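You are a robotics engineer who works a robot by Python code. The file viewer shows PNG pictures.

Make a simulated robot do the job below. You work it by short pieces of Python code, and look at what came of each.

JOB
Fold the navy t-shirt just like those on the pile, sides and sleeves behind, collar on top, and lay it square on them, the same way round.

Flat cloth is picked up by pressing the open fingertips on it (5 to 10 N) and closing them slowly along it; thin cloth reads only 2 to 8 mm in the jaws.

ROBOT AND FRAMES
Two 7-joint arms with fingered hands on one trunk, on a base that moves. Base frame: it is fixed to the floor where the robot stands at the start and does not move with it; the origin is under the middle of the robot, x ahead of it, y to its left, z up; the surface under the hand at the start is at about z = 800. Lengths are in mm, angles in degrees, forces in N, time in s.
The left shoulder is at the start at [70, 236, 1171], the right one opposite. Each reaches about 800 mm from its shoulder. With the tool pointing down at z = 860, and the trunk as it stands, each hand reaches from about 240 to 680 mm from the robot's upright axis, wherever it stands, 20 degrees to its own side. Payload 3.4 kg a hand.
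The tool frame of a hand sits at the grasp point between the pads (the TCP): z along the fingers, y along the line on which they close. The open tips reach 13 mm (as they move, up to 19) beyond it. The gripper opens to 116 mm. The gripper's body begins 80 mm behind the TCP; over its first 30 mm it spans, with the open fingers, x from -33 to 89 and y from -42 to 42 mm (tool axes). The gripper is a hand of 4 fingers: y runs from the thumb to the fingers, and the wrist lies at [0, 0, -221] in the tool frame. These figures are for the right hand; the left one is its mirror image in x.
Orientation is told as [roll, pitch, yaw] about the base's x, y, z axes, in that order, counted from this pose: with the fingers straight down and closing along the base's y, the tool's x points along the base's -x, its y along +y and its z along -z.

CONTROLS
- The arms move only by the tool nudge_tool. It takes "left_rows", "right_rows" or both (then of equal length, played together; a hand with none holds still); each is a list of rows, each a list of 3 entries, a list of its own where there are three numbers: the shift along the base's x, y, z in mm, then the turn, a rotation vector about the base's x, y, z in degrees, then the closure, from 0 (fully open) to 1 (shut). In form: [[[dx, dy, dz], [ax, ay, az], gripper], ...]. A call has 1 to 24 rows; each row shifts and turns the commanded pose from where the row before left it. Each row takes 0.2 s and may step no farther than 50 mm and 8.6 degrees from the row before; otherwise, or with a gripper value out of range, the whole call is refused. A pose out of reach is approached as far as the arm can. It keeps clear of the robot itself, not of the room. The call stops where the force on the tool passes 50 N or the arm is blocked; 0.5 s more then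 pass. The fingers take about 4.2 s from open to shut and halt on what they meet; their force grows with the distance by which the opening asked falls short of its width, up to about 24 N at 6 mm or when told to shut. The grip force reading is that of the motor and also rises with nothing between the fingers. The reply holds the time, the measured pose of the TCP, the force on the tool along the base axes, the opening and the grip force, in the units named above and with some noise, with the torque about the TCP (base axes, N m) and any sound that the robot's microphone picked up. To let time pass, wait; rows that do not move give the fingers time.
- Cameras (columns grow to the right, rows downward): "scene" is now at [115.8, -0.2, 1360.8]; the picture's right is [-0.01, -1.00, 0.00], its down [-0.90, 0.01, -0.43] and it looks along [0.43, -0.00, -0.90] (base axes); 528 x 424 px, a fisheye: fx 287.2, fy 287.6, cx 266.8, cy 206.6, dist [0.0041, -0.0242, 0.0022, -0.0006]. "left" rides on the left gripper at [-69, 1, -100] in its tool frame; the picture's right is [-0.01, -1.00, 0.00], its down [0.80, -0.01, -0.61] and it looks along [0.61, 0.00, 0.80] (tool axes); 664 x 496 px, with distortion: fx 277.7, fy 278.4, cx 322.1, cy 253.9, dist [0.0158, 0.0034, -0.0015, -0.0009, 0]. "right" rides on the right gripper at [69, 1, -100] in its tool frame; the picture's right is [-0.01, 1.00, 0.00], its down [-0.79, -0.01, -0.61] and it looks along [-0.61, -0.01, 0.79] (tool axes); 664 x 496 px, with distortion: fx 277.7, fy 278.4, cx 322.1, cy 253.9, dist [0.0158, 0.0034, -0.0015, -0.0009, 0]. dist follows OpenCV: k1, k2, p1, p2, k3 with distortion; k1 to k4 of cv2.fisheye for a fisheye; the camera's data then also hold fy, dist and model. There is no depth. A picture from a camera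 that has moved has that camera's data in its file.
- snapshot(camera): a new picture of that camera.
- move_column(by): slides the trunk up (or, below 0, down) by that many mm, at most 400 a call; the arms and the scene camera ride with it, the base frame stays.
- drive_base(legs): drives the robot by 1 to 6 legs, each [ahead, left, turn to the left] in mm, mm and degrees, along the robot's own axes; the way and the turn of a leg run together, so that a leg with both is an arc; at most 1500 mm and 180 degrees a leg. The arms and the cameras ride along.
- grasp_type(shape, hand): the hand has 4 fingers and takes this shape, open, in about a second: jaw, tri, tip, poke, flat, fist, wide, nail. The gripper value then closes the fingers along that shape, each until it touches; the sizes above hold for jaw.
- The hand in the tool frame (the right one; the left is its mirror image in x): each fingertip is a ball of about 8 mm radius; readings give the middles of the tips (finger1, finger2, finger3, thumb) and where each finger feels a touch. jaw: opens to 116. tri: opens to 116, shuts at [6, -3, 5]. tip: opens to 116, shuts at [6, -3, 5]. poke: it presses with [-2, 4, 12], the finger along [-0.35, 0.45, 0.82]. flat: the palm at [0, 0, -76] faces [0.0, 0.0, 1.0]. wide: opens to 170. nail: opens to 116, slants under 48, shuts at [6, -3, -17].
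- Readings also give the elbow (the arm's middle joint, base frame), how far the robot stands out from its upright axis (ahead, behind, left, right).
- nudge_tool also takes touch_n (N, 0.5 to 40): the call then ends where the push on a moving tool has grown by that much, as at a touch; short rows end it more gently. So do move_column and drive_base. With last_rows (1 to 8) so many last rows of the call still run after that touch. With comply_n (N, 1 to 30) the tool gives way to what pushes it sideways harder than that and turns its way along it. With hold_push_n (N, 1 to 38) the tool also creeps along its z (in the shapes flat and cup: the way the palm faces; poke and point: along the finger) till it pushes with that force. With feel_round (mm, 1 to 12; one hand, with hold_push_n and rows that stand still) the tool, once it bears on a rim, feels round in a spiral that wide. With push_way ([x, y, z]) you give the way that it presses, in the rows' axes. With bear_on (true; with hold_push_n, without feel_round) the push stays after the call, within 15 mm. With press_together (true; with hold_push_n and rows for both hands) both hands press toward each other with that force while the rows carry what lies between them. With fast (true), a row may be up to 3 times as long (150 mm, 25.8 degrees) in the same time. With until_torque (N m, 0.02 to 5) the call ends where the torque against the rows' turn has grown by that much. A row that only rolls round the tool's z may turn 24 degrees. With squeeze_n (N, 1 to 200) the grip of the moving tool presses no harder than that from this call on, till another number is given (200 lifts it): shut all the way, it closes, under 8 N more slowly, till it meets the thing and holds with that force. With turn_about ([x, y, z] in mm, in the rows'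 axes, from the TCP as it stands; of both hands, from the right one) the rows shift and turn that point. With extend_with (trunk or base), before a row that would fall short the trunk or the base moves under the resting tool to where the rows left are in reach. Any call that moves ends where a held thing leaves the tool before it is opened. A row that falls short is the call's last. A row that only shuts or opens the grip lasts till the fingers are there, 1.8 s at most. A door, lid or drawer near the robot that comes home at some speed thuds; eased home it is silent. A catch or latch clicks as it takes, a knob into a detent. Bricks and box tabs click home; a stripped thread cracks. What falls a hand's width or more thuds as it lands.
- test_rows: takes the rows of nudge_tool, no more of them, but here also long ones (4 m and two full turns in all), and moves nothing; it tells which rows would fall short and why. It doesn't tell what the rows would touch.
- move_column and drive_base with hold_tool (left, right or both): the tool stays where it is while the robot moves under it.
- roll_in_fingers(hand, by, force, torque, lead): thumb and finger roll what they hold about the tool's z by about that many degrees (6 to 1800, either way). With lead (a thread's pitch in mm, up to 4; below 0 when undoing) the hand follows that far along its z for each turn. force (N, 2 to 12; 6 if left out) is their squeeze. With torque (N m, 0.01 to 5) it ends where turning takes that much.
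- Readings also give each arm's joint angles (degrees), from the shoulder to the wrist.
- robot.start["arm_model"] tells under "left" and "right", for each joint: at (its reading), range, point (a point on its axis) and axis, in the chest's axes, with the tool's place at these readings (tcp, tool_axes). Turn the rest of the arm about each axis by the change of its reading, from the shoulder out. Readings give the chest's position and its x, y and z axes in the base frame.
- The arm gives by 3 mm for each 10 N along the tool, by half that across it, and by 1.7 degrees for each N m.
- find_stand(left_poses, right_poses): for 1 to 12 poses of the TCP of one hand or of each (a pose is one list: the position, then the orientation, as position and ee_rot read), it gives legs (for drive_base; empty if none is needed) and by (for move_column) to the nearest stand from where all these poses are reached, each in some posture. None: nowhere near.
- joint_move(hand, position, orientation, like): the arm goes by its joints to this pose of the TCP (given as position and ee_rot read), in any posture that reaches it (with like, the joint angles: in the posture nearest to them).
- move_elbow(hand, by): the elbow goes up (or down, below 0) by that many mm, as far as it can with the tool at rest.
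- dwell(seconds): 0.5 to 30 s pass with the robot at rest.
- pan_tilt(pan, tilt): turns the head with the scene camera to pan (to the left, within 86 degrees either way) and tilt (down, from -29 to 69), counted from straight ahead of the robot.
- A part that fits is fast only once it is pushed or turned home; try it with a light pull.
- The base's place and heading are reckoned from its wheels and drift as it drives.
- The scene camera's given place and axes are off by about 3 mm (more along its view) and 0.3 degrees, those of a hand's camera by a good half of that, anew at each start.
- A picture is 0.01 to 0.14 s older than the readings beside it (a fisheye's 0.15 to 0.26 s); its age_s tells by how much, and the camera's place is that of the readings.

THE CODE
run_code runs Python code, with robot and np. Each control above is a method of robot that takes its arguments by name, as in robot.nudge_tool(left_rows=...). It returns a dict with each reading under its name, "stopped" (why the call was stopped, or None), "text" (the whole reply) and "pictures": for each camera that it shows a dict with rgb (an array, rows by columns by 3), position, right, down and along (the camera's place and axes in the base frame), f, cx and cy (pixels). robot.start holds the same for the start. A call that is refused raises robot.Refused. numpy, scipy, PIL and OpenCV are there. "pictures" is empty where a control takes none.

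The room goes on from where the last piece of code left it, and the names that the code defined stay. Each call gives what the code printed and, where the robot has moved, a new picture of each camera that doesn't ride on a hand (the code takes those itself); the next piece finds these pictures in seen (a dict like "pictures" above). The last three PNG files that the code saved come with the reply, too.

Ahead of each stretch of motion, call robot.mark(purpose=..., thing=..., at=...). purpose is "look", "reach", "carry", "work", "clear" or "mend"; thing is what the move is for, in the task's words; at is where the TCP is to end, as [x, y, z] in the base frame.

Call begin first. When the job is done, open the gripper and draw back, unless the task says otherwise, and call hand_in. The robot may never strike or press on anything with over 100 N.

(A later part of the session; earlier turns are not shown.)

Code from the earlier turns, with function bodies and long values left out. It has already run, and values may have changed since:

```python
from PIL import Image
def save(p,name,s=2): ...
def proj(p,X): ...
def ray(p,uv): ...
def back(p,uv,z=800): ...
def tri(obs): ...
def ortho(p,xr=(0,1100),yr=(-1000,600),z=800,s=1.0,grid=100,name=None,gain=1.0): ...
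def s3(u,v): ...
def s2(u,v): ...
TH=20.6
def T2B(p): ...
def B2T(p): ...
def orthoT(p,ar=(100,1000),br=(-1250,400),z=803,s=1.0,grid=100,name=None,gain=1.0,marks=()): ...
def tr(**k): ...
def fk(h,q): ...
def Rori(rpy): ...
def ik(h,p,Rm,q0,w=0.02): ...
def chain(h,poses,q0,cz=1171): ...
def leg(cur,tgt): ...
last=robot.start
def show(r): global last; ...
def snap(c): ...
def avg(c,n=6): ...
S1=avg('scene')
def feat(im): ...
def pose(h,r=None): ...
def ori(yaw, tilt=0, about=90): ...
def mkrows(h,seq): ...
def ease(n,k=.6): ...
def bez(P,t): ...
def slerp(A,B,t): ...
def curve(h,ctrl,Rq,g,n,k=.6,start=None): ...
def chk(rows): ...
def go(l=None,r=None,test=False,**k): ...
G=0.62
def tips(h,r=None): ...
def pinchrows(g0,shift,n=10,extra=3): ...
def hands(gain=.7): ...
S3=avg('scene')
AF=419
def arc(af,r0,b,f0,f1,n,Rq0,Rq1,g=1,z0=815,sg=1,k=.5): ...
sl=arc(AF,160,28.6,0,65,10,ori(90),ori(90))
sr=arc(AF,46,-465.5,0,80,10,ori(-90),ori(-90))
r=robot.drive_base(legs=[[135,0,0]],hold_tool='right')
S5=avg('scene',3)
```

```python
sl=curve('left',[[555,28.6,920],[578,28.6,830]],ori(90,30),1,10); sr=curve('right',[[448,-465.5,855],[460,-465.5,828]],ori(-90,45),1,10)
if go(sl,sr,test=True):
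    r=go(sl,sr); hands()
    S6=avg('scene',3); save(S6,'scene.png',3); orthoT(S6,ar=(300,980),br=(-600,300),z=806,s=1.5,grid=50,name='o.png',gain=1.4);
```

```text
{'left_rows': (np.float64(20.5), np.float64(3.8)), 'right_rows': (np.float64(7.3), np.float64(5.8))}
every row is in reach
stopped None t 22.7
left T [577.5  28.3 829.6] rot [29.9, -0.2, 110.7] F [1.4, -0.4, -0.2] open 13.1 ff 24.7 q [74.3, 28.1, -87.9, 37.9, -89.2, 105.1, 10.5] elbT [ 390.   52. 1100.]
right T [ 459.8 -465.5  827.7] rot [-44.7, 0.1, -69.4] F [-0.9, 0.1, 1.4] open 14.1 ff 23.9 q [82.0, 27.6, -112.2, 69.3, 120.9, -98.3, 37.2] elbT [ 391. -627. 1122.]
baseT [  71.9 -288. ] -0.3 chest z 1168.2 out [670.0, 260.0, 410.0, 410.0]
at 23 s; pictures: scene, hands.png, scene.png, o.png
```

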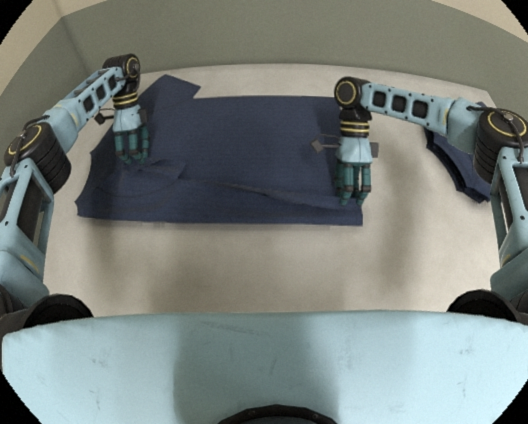

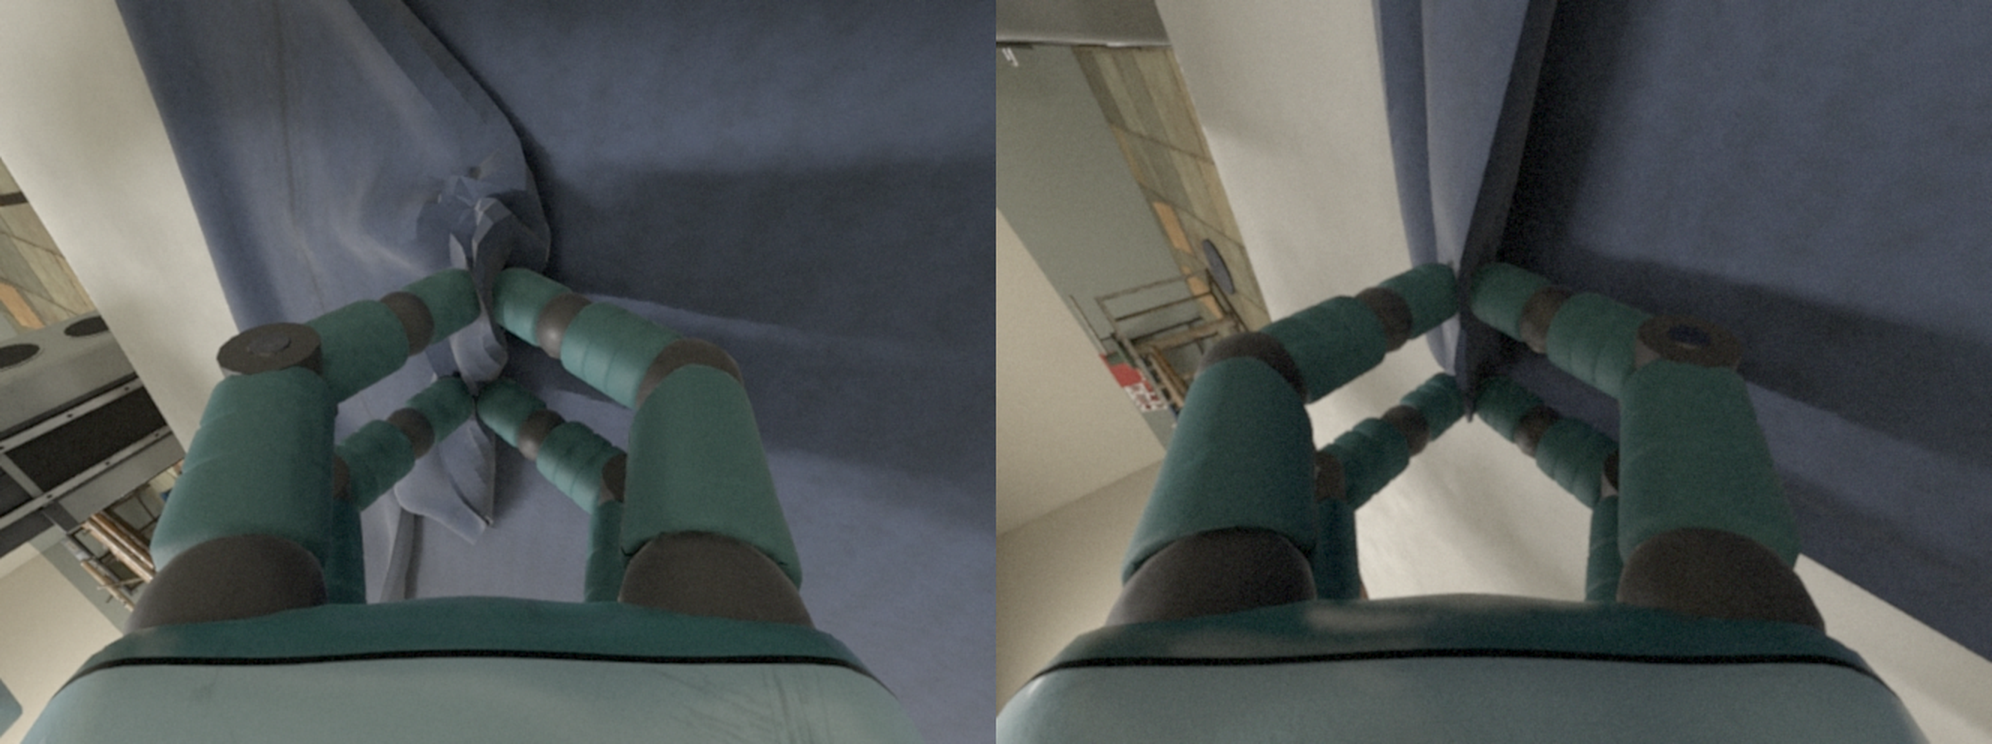

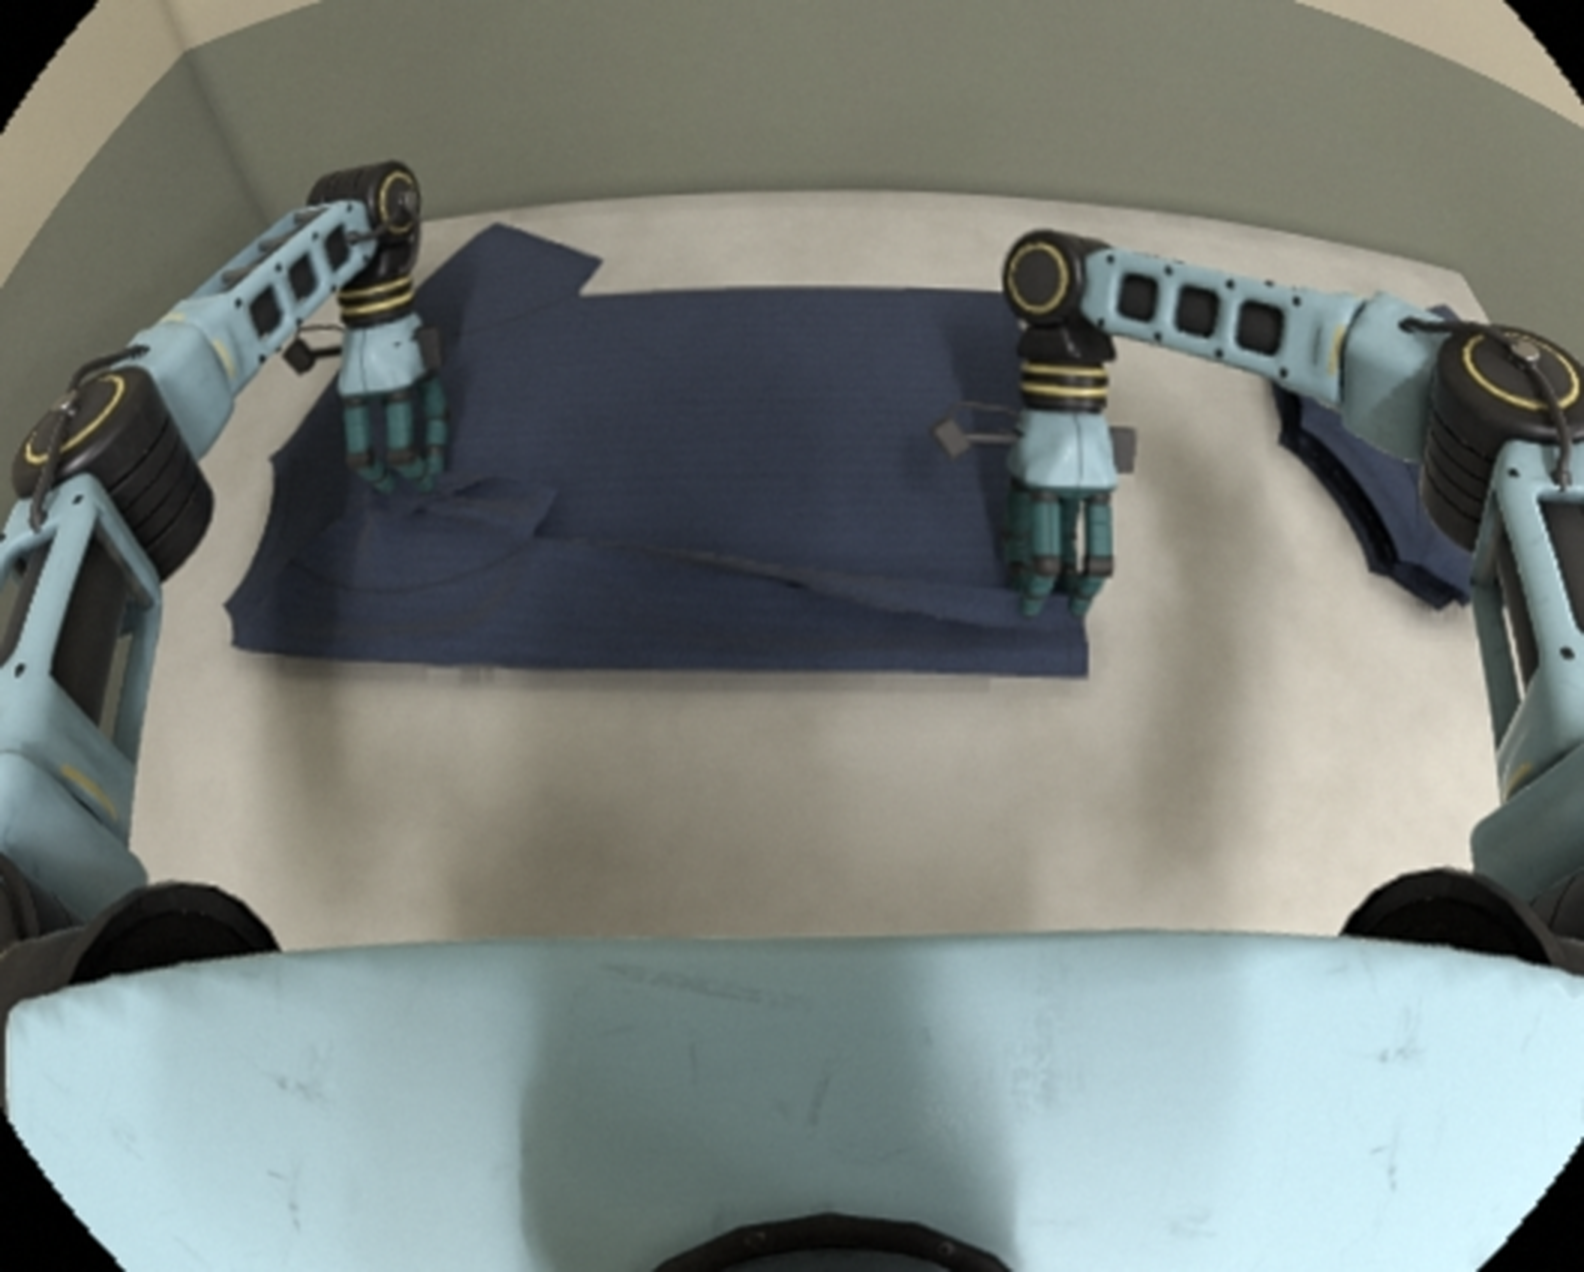

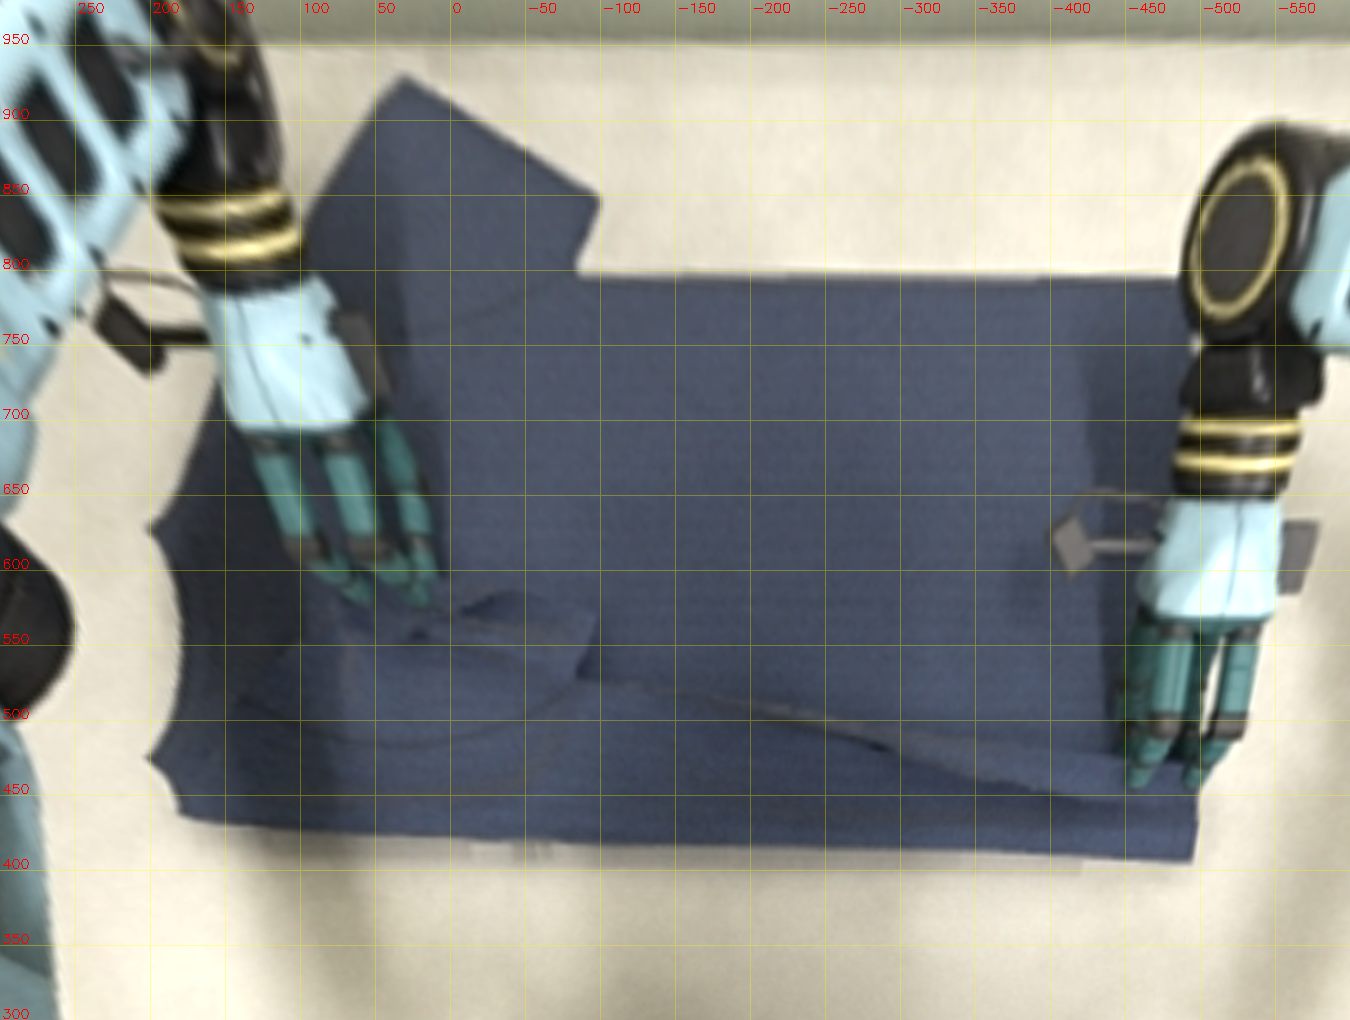

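```python
Rl=ori(90,30); Rr=ori(-90,45)
sl=[([578,30,828],Rl,1),([578,31,826],Rl,1),([578,31,826],Rl,1)]; sr=[([466,-465.5,827],Rr,1),([473,-465.5,826],Rr,1),([477,-465.5,825],Rr,1)]
r=go(sl,sr)
robot.mark(purpose='clear',thing='near side of the t-shirt',at=list(T2B([610,31,890])))
gs=[.95,.9,.85,.8,.75,.7,.65,G,G,G,G,G]
offs=[0,0,1,3,6,10,17,27,40,54,66,74]
sl=[(np.array([578,31,826])+o*np.array([.4,0,.9])+[0,0,min(i,4)],slerp(Rl,ori(90,12),o/74),g) for i,(o,g) in enumerate(zip(offs,gs))]
sr=[(np.array([477,-465.5,825])+o*np.array([.7,0,.75])+[0,0,1.5*min(i,5)],slerp(Rr,ori(-90,22),o/74),g) for i,(o,g) in enumerate(zip(offs,gs))]
if go(sl,sr,test=True):
    r=go(sl,sr); hands()
    S7=avg('scene',3); save(S7,'scene.png',3); orthoT(S7,ar=(300,980),br=(-600,300),z=806,s=1.5,grid=50,name='o.png',gain=1.6);
```

```text
stopped None t 23.8
left T [577.7  31.4 826.9] rot [30.0, 0.3, 110.7] F [1.5, -0.3, 0.1] open 13.1 ff 24.5 q [74.0, 27.8, -87.9, 36.3, -89.1, 104.9, 9.1] elbT [ 391.   51. 1099.]
right T [ 477.6 -465.5  825.1] rot [-45.4, 0.1, -69.4] F [-1.2, -0.4, 0.7] open 14.1 ff 23.7 q [80.6, 23.6, -111.6, 60.7, 120.9, -101.1, 33.5] elbT [ 397. -609. 1115.]
baseT [  71.9 -288. ] -0.3 chest z 1168.2 out [670.0, 260.0, 420.0, 400.0]
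{'left_rows': (np.float64(13.8), np.float64(3.4)), 'right_rows': (np.float64(14.4), np.float64(4.4))}
every row is in reach
stopped None t 27.2
left T [607.1  30.3 896.2] rot [11.9, -0.4, 110.3] F [0.4, -0.1, -0.2] open 43.2 ff 0.0 q [80.3, 44.1, -84.0, 66.7, -92.0, 97.5, 22.6] elbT [ 359.  118. 1137.]
right T [ 528.9 -465.3  888.6] rot [-21.9, -0.1, -69.4] F [-0.7, -0.5, -0.1] open 43.8 ff 0.0 q [94.3, 33.9, -109.6, 81.3, 111.6, -89.2, 43.2] elbT [ 383. -653. 1179.]
baseT [  71.9 -288. ] -0.3 chest z 1170.1 out [630.0, 260.0, 470.0, 440.0]
at 27 s; pictures: scene, hands.png, scene.png, o.png
```

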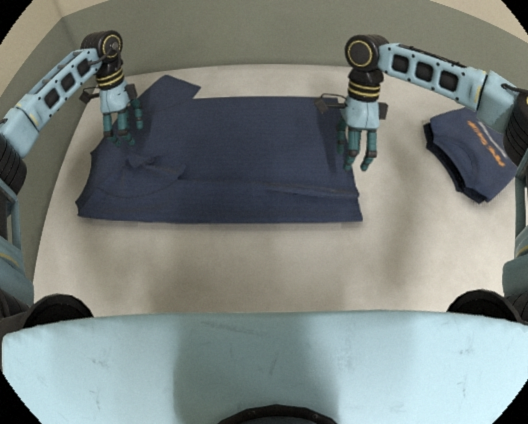

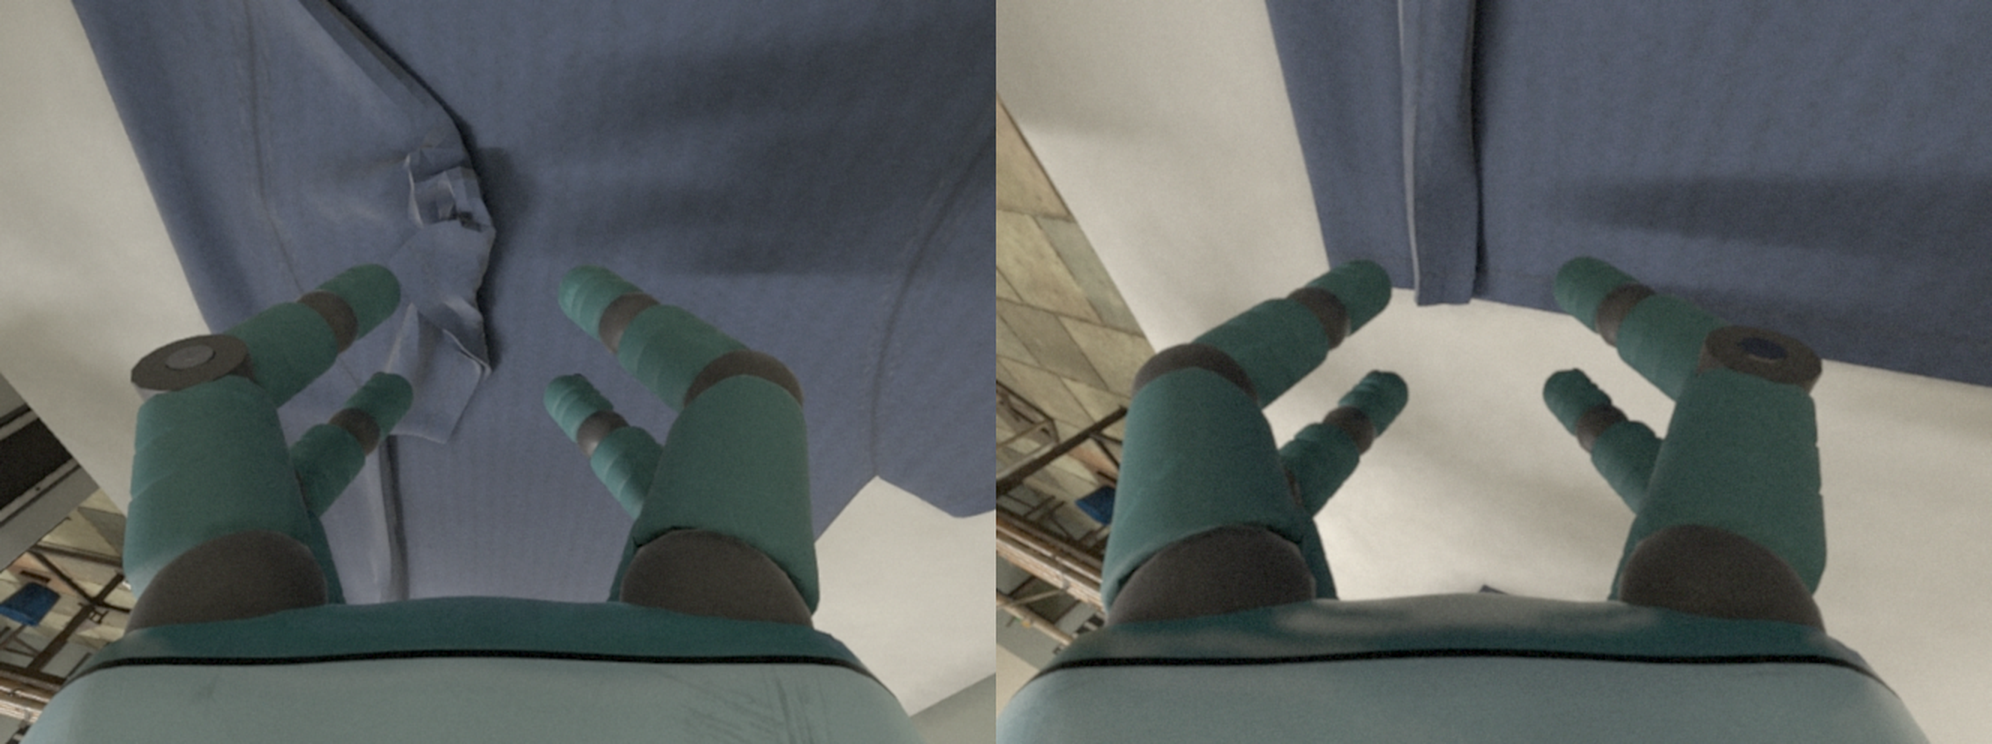

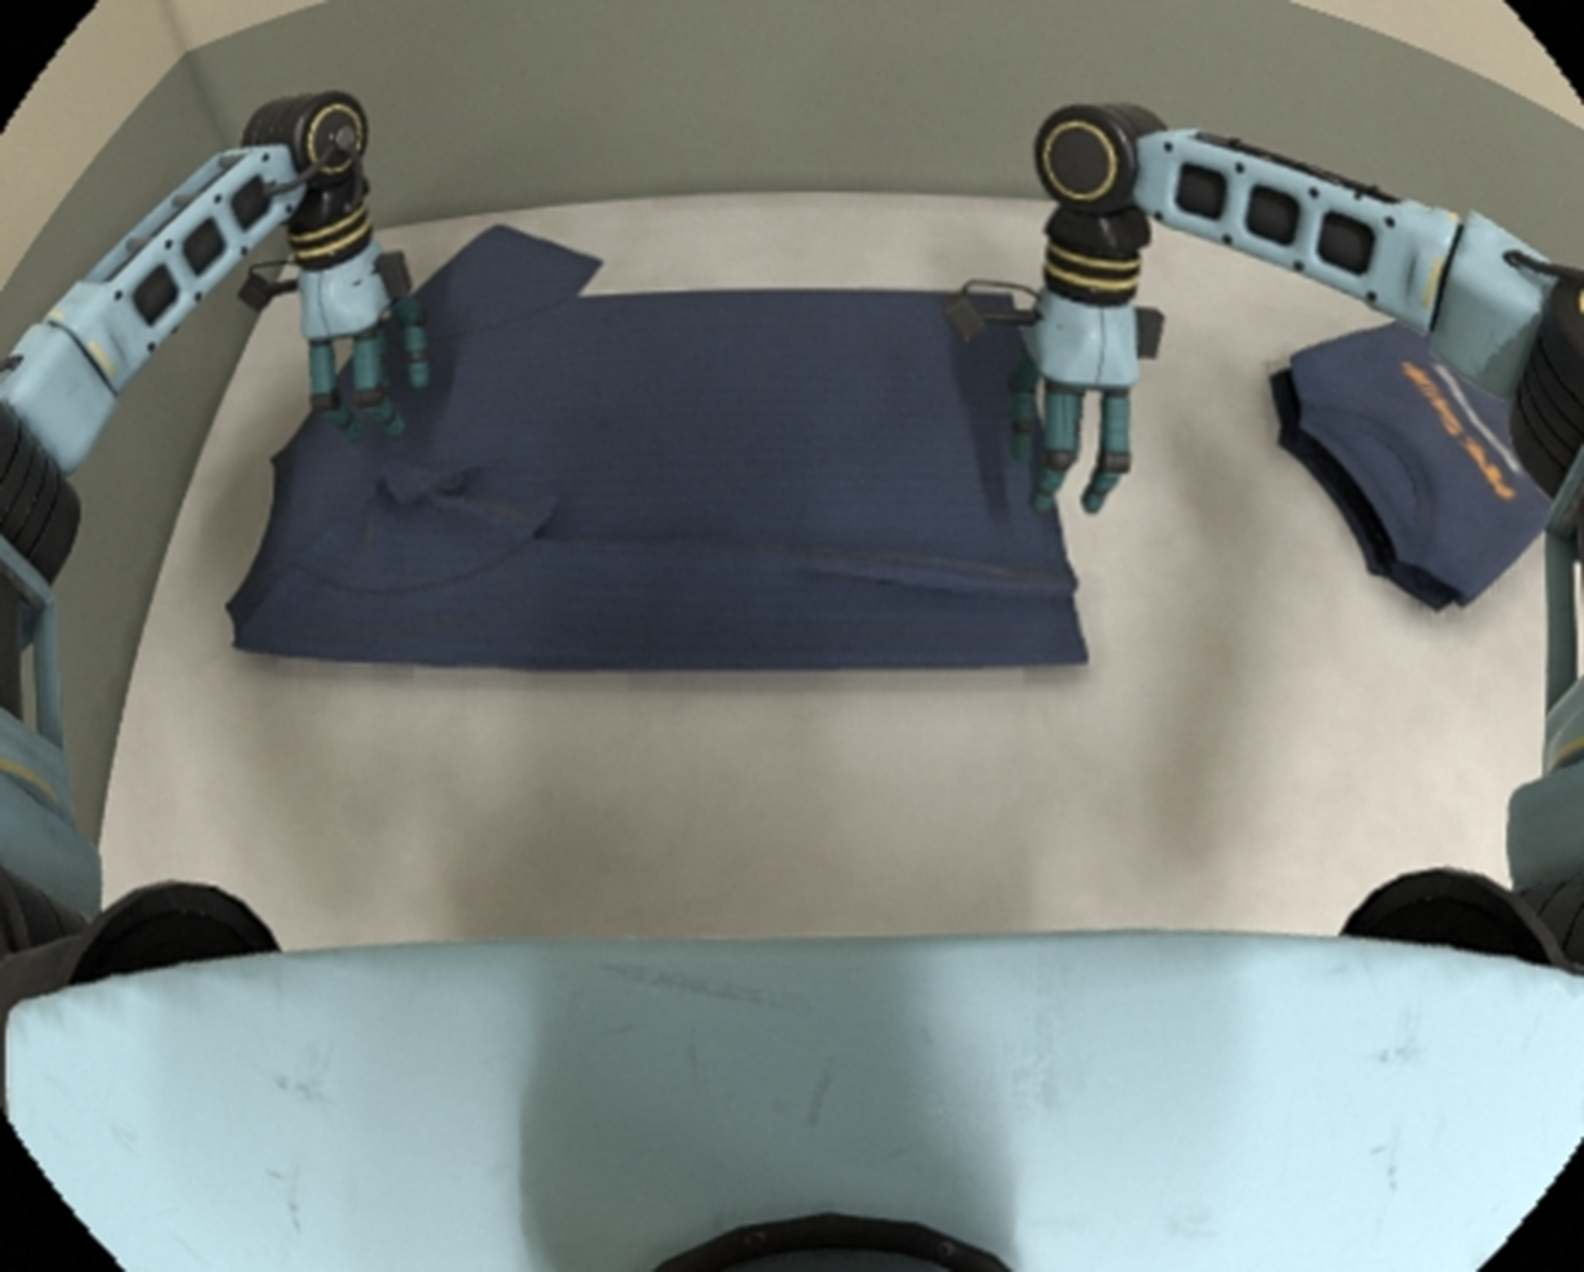

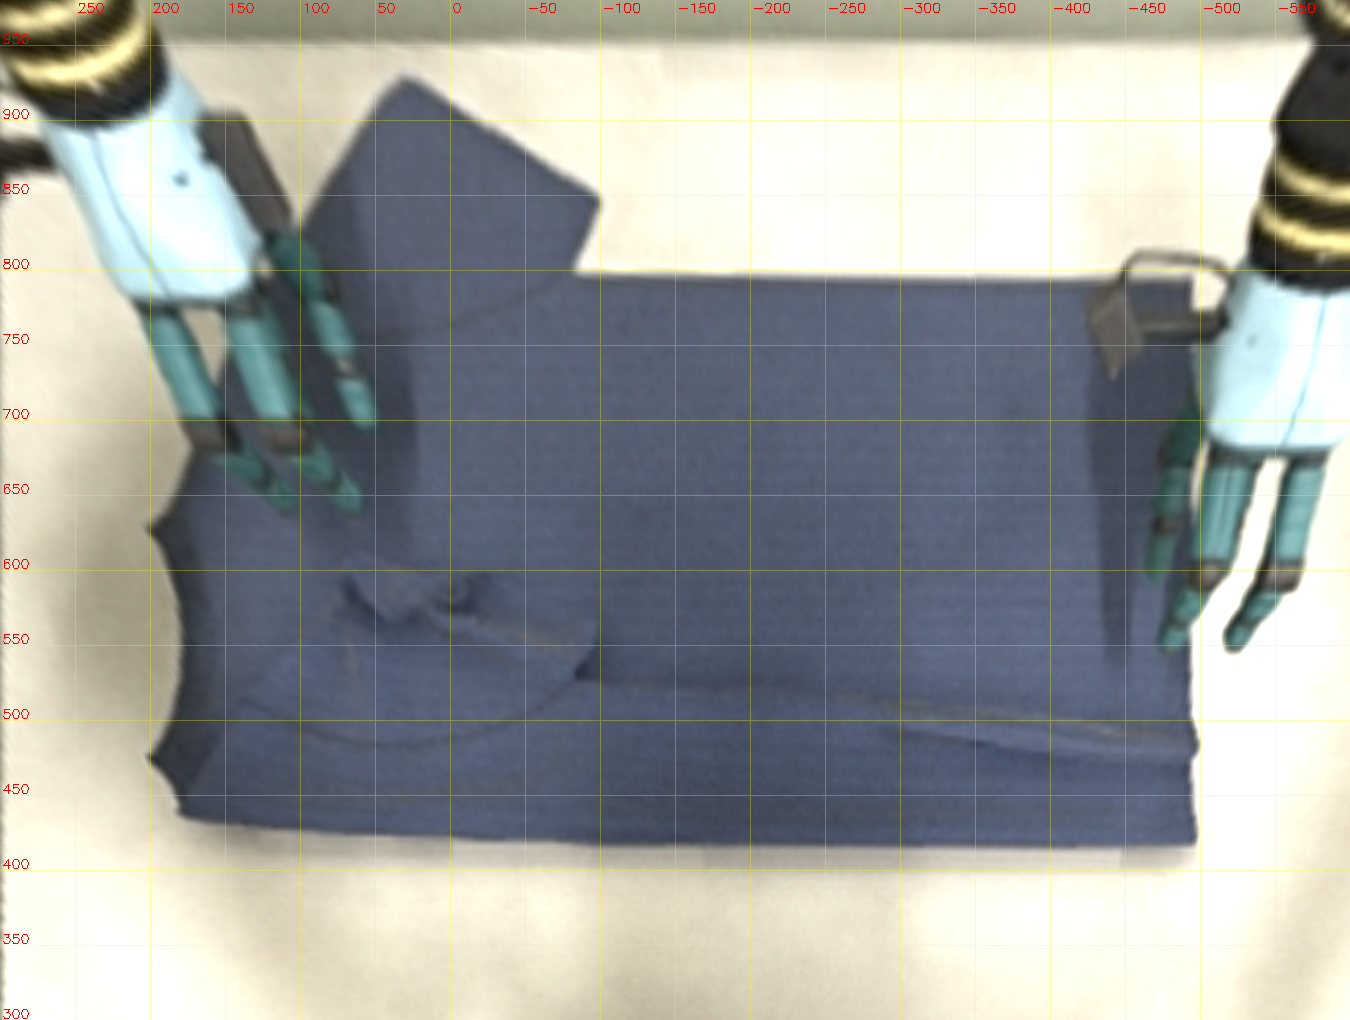

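```python
S7=avg('scene',8); L7=avg('left',4); R7=avg('right',4)
ims=[orthoT(p,ar=(480,680),br=(-120,130),z=806,s=3,grid=50,gain=2.0) for p in (S7,L7)]
Image.fromarray(np.hstack(ims)).save('o.png')
a=orthoT(S7,ar=(400,900),br=(-1200,-680),z=850,s=1.6,grid=50,gain=1.5); b=orthoT(S1,ar=(400,900),br=(-1200,-680),z=850,s=1.6,grid=50,gain=1.5)
Image.fromarray(np.hstack([a,b])).save('pile.png')
```

```text
at 27 s; pictures: o.png, pile.png
```

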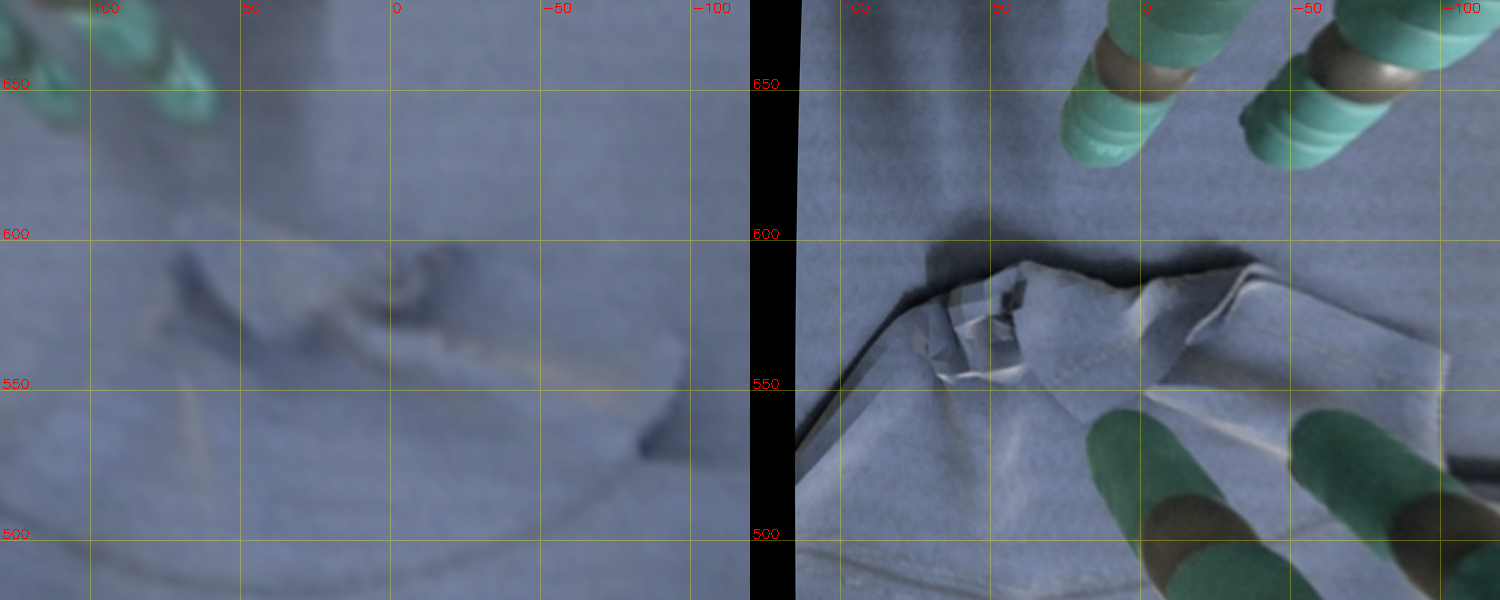

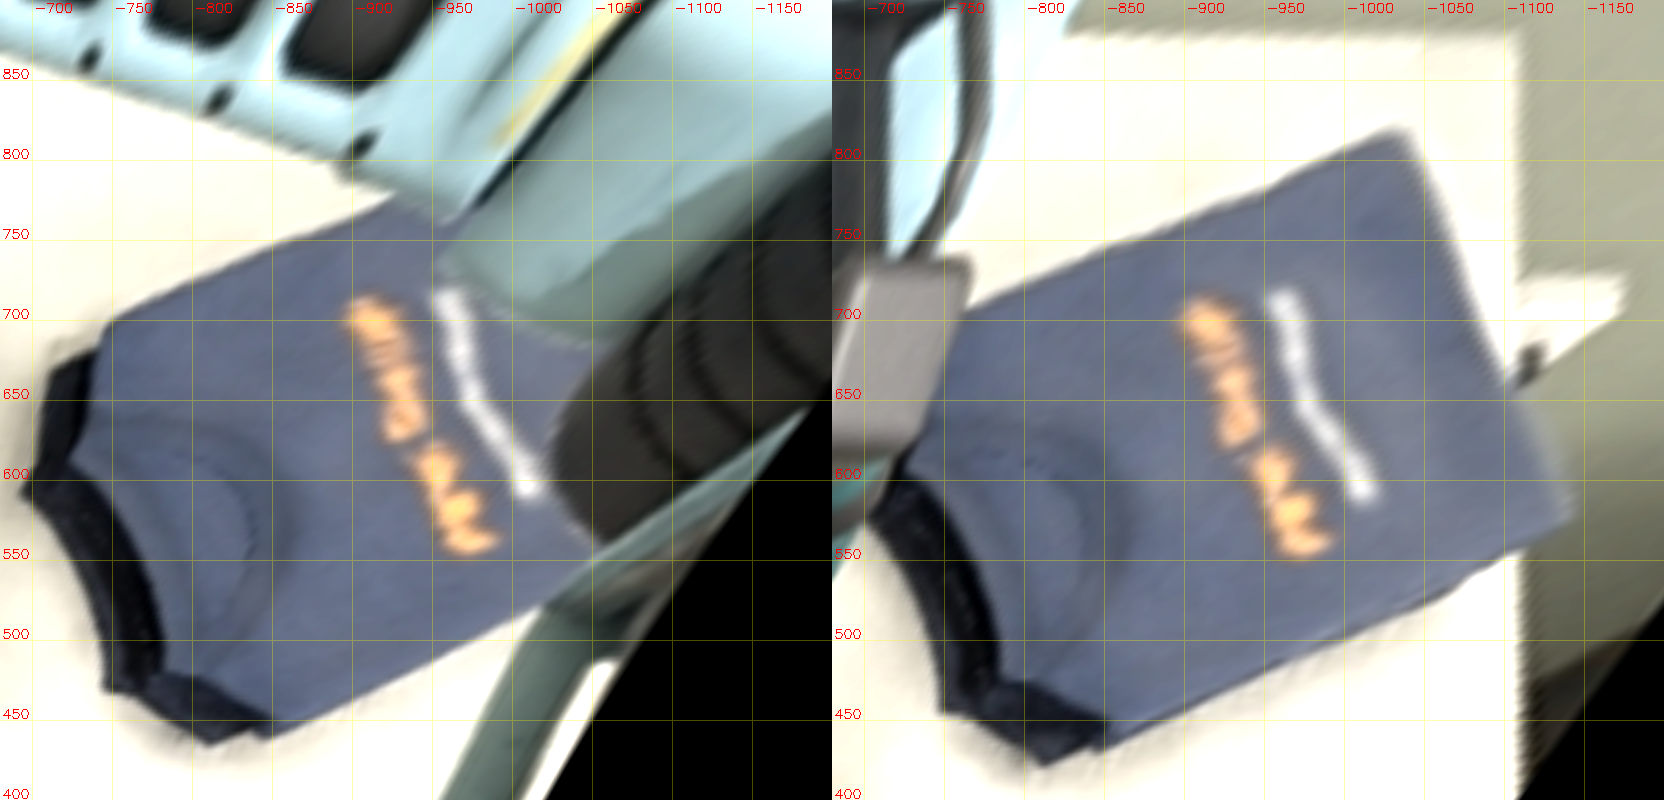

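```python
Rm=ori(90,30); cam=np.array([577.5,28.3,829.6])+Rm@[-69,1,-100]
pp=dict(L7); pp.update(position=cam,right=Rm@[-.01,-1,0],down=Rm@[.8,-.01,-.61],along=Rm@[.61,0,.8])
for uv in [(0,302),(32,333),(45,355),(0,345),(0,372)]:
    d=ray(pp,[uv])[0]; print(uv,np.round(cam+d*(18-cam[0])/d[0]))
def toRob(p,Rm,base):
    h=np.radians(base[2]); Rb=np.array([[np.cos(h),-np.sin(h),0],[np.sin(h),np.cos(h),0],[0,0,1]])
    return Rb.T@(np.array(p,float)-[base[0],base[1],0]),Rb.T@Rm,Rb
def chainT(h,items,q0):
    q=np.array(q0,float)
    for p,Rm,base,cz in items:
        pr,Rr_,Rb=toRob(p,Rm,base); q,e=ik(h,pr-[3.6,0,cz],Rr_,q); pts=fk(h,q)[2]
        print(h[0],np.round(p).astype(int),base,cz,np.round(q).astype(int),'err',round(e,1),'d',round(np.linalg.norm(pts[5]-pts[1])),'elb',np.round(Rb@(pts[3]+[3.6,0,cz])+[base[0],base[1],0]).astype(int))
    return q
B1=(200,-275,-10)
for cz in (1170,1120):
    chainT('left',[([740,25,880],ori(90),B1,cz),([860,22,830],ori(90),B1,cz),([870,22,815],ori(90),B1,cz),([880,22,815],ori(90),B1,cz),([760,22,970],ori(90),B1,cz)],last['left_joint angles'])
    chainT('right',[([660,-465,880],ori(-90),B1,cz),([768,-465,815],ori(-90),B1,cz),([700,-465,870],ori(-90),B1,cz)],last['right_joint angles'])
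```

```text
(0, 302) [  18. -251.  898.]
(32, 333) [  18. -332.  898.]
(45, 355) [  18. -389.  907.]
(0, 345) [  18. -322.  935.]
(0, 372) [  18. -369.  959.]
l [740  25 880] (200, -275, -10) 1170 [ 75  69 -84  92 -95  83  33] err 0.0 d 443 elb [ 472  165 1142]
l [860  22 830] (200, -275, -10) 1170 [ 75  36 -84  35 -95  79   9] err 0.1 d 568 elb [ 562   39 1113]
l [870  22 815] (200, -275, -10) 1170 [ 75  24 -83  12 -94  77  -2] err 0.8 d 580 elb [ 575  -17 1107]
l [880  22 815] (200, -275, -10) 1170 [ 75  23 -81  11 -95  76  -2] err 7.4 d 580 elb [ 575  -19 1107]
l [760  22 970] (200, -275, -10) 1170 [ 83  66 -77  87 -93  96  31] err 0.0 d 457 elb [ 487  155 1160]
r [ 660 -465  880] (200, -275, -10) 1170 [  96   30 -110   92   95  -73   51] err 0.0 d 441 elb [ 455 -674 1187]
r [ 768 -465  815] (200, -275, -10) 1170 [  82    6 -107   42   98  -72   26] err 0.0 d 559 elb [ 495 -568 1125]
r [ 700 -465  870] (200, -275, -10) 1170 [  92   24 -108   79   95  -74   44] err 0.0 d 482 elb [ 471 -649 1172]
l [740  25 880] (200, -275, -10) 1120 [ 80  70 -81  93 -93  90  33] err 0.0 d 438 elb [ 471  168 1104]
l [860  22 830] (200, -275, -10) 1120 [ 80  40 -83  42 -95  84  12] err 0.0 d 560 elb [ 559   56 1084]
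l [870  22 815] (200, -275, -10) 1120 [ 79  34 -83  31 -95  83   7] err 0.0 d 572 elb [ 568   30 1078]
l [880  22 815] (200, -275, -10) 1120 [ 80  24 -83  12 -95  82  -2] err 1.0 d 580 elb [ 579  -18 1081]
l [760  22 970] (200, -275, -10) 1120 [ 90  64 -77  86 -91 103  31] err 0.0 d 462 elb [ 492  151 1126]
r [ 660 -465  880] (200, -275, -10) 1120 [ 101   31 -107   94   99  -78   51] err 0.0 d 436 elb [ 450 -678 1159]
r [ 768 -465  815] (200, -275, -10) 1120 [  88    9 -106   49  100  -76   29] err 0.0 d 549 elb [ 495 -583 1103]
r [ 700 -465  870] (200, -275, -10) 1120 [  97   25 -106   81   99  -79   44] err 0.0 d 476 elb [ 467 -653 1147]
at 27 s; pictures: none, as the robot has not moved
```

```python
def drive(a,b,hd,**k):
    t=T2B([a,b,0]); r=robot.drive_base(legs=[leg(last['robot x, y, heading'],[t[0],t[1],TH+hd])],**k); show(r); return r
robot.mark(purpose='reach',thing='far sleeve and far hem corner of the t-shirt',at=list(T2B([860,22,815])))
r=drive(198,-275,-10)
G2=0.76
sl=curve('left',[[845,10,880],[858,22,836]],ori(90),G2,9); sr=curve('right',[[740,-475,880],[763,-465,836]],ori(-90),G2,9)
if r['stopped'] is None and go(sl,sr,test=True):
    r=go(sl,sr); L8,R8=hands()
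    a=orthoT(L8,ar=(790,960),br=(-60,110),z=803,s=4,grid=20,gain=1.6,marks=tips('left')); b=orthoT(R8,ar=(680,850),br=(-540,-370),z=803,s=4,grid=20,gain=1.6,marks=tips('right'))
    Image.fromarray(np.hstack([a,b])).save('o.png')
    S8=avg('scene',3); orthoT(S8,ar=(300,980),br=(-600,300),z=804,s=1.5,grid=50,name='o2.png',gain=1.6);
```

```text
stopped None t 29.0
left T [779.8 -49.1 895.6] rot [12.1, -0.4, 100.8] F [0.9, -0.5, -0.2] open 43.2 ff 0.1 q [80.3, 44.1, -84.0, 66.5, -92.0, 97.6, 22.5] elbT [ 549.   79. 1137.]
right T [ 620.1 -525.6  887.5] rot [-22.0, -0.1, -78.9] F [-0.3, 0.0, 0.3] open 43.8 ff 0.0 q [94.2, 33.9, -109.6, 81.2, 111.6, -89.2, 43.1] elbT [ 444. -686. 1178.]
baseT [ 198.4 -274.7] -9.8 chest z 1170.1 out [630.0, 260.0, 470.0, 440.0]
{'left_rows': (np.float64(18.9), np.float64(2.2)), 'right_rows': (np.float64(26.7), np.float64(3.4))}
every row is in reach
stopped None t 32.1
left T [857.9  22.  836.8] rot [-0.1, 0.2, 110.5] F [-0.4, 0.1, 0.2] open 27.8 ff 0.1 q [75.5, 38.9, -83.0, 41.3, -95.7, 79.8, 12.0] elbT [ 556.   57. 1116.]
right T [ 762.7 -464.1  836.6] rot [0.0, 0.0, -69.4] F [0.0, -0.4, 0.2] open 27.2 ff 0.2 q [87.3, 10.4, -110.0, 51.7, 100.9, -72.1, 30.1] elbT [ 493. -586. 1147.]
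baseT [ 198.5 -274.7] -9.8 chest z 1170.0 out [660.0, 260.0, 500.0, 330.0]
at 32 s; pictures: scene, hands.png, o.png, o2.png
```

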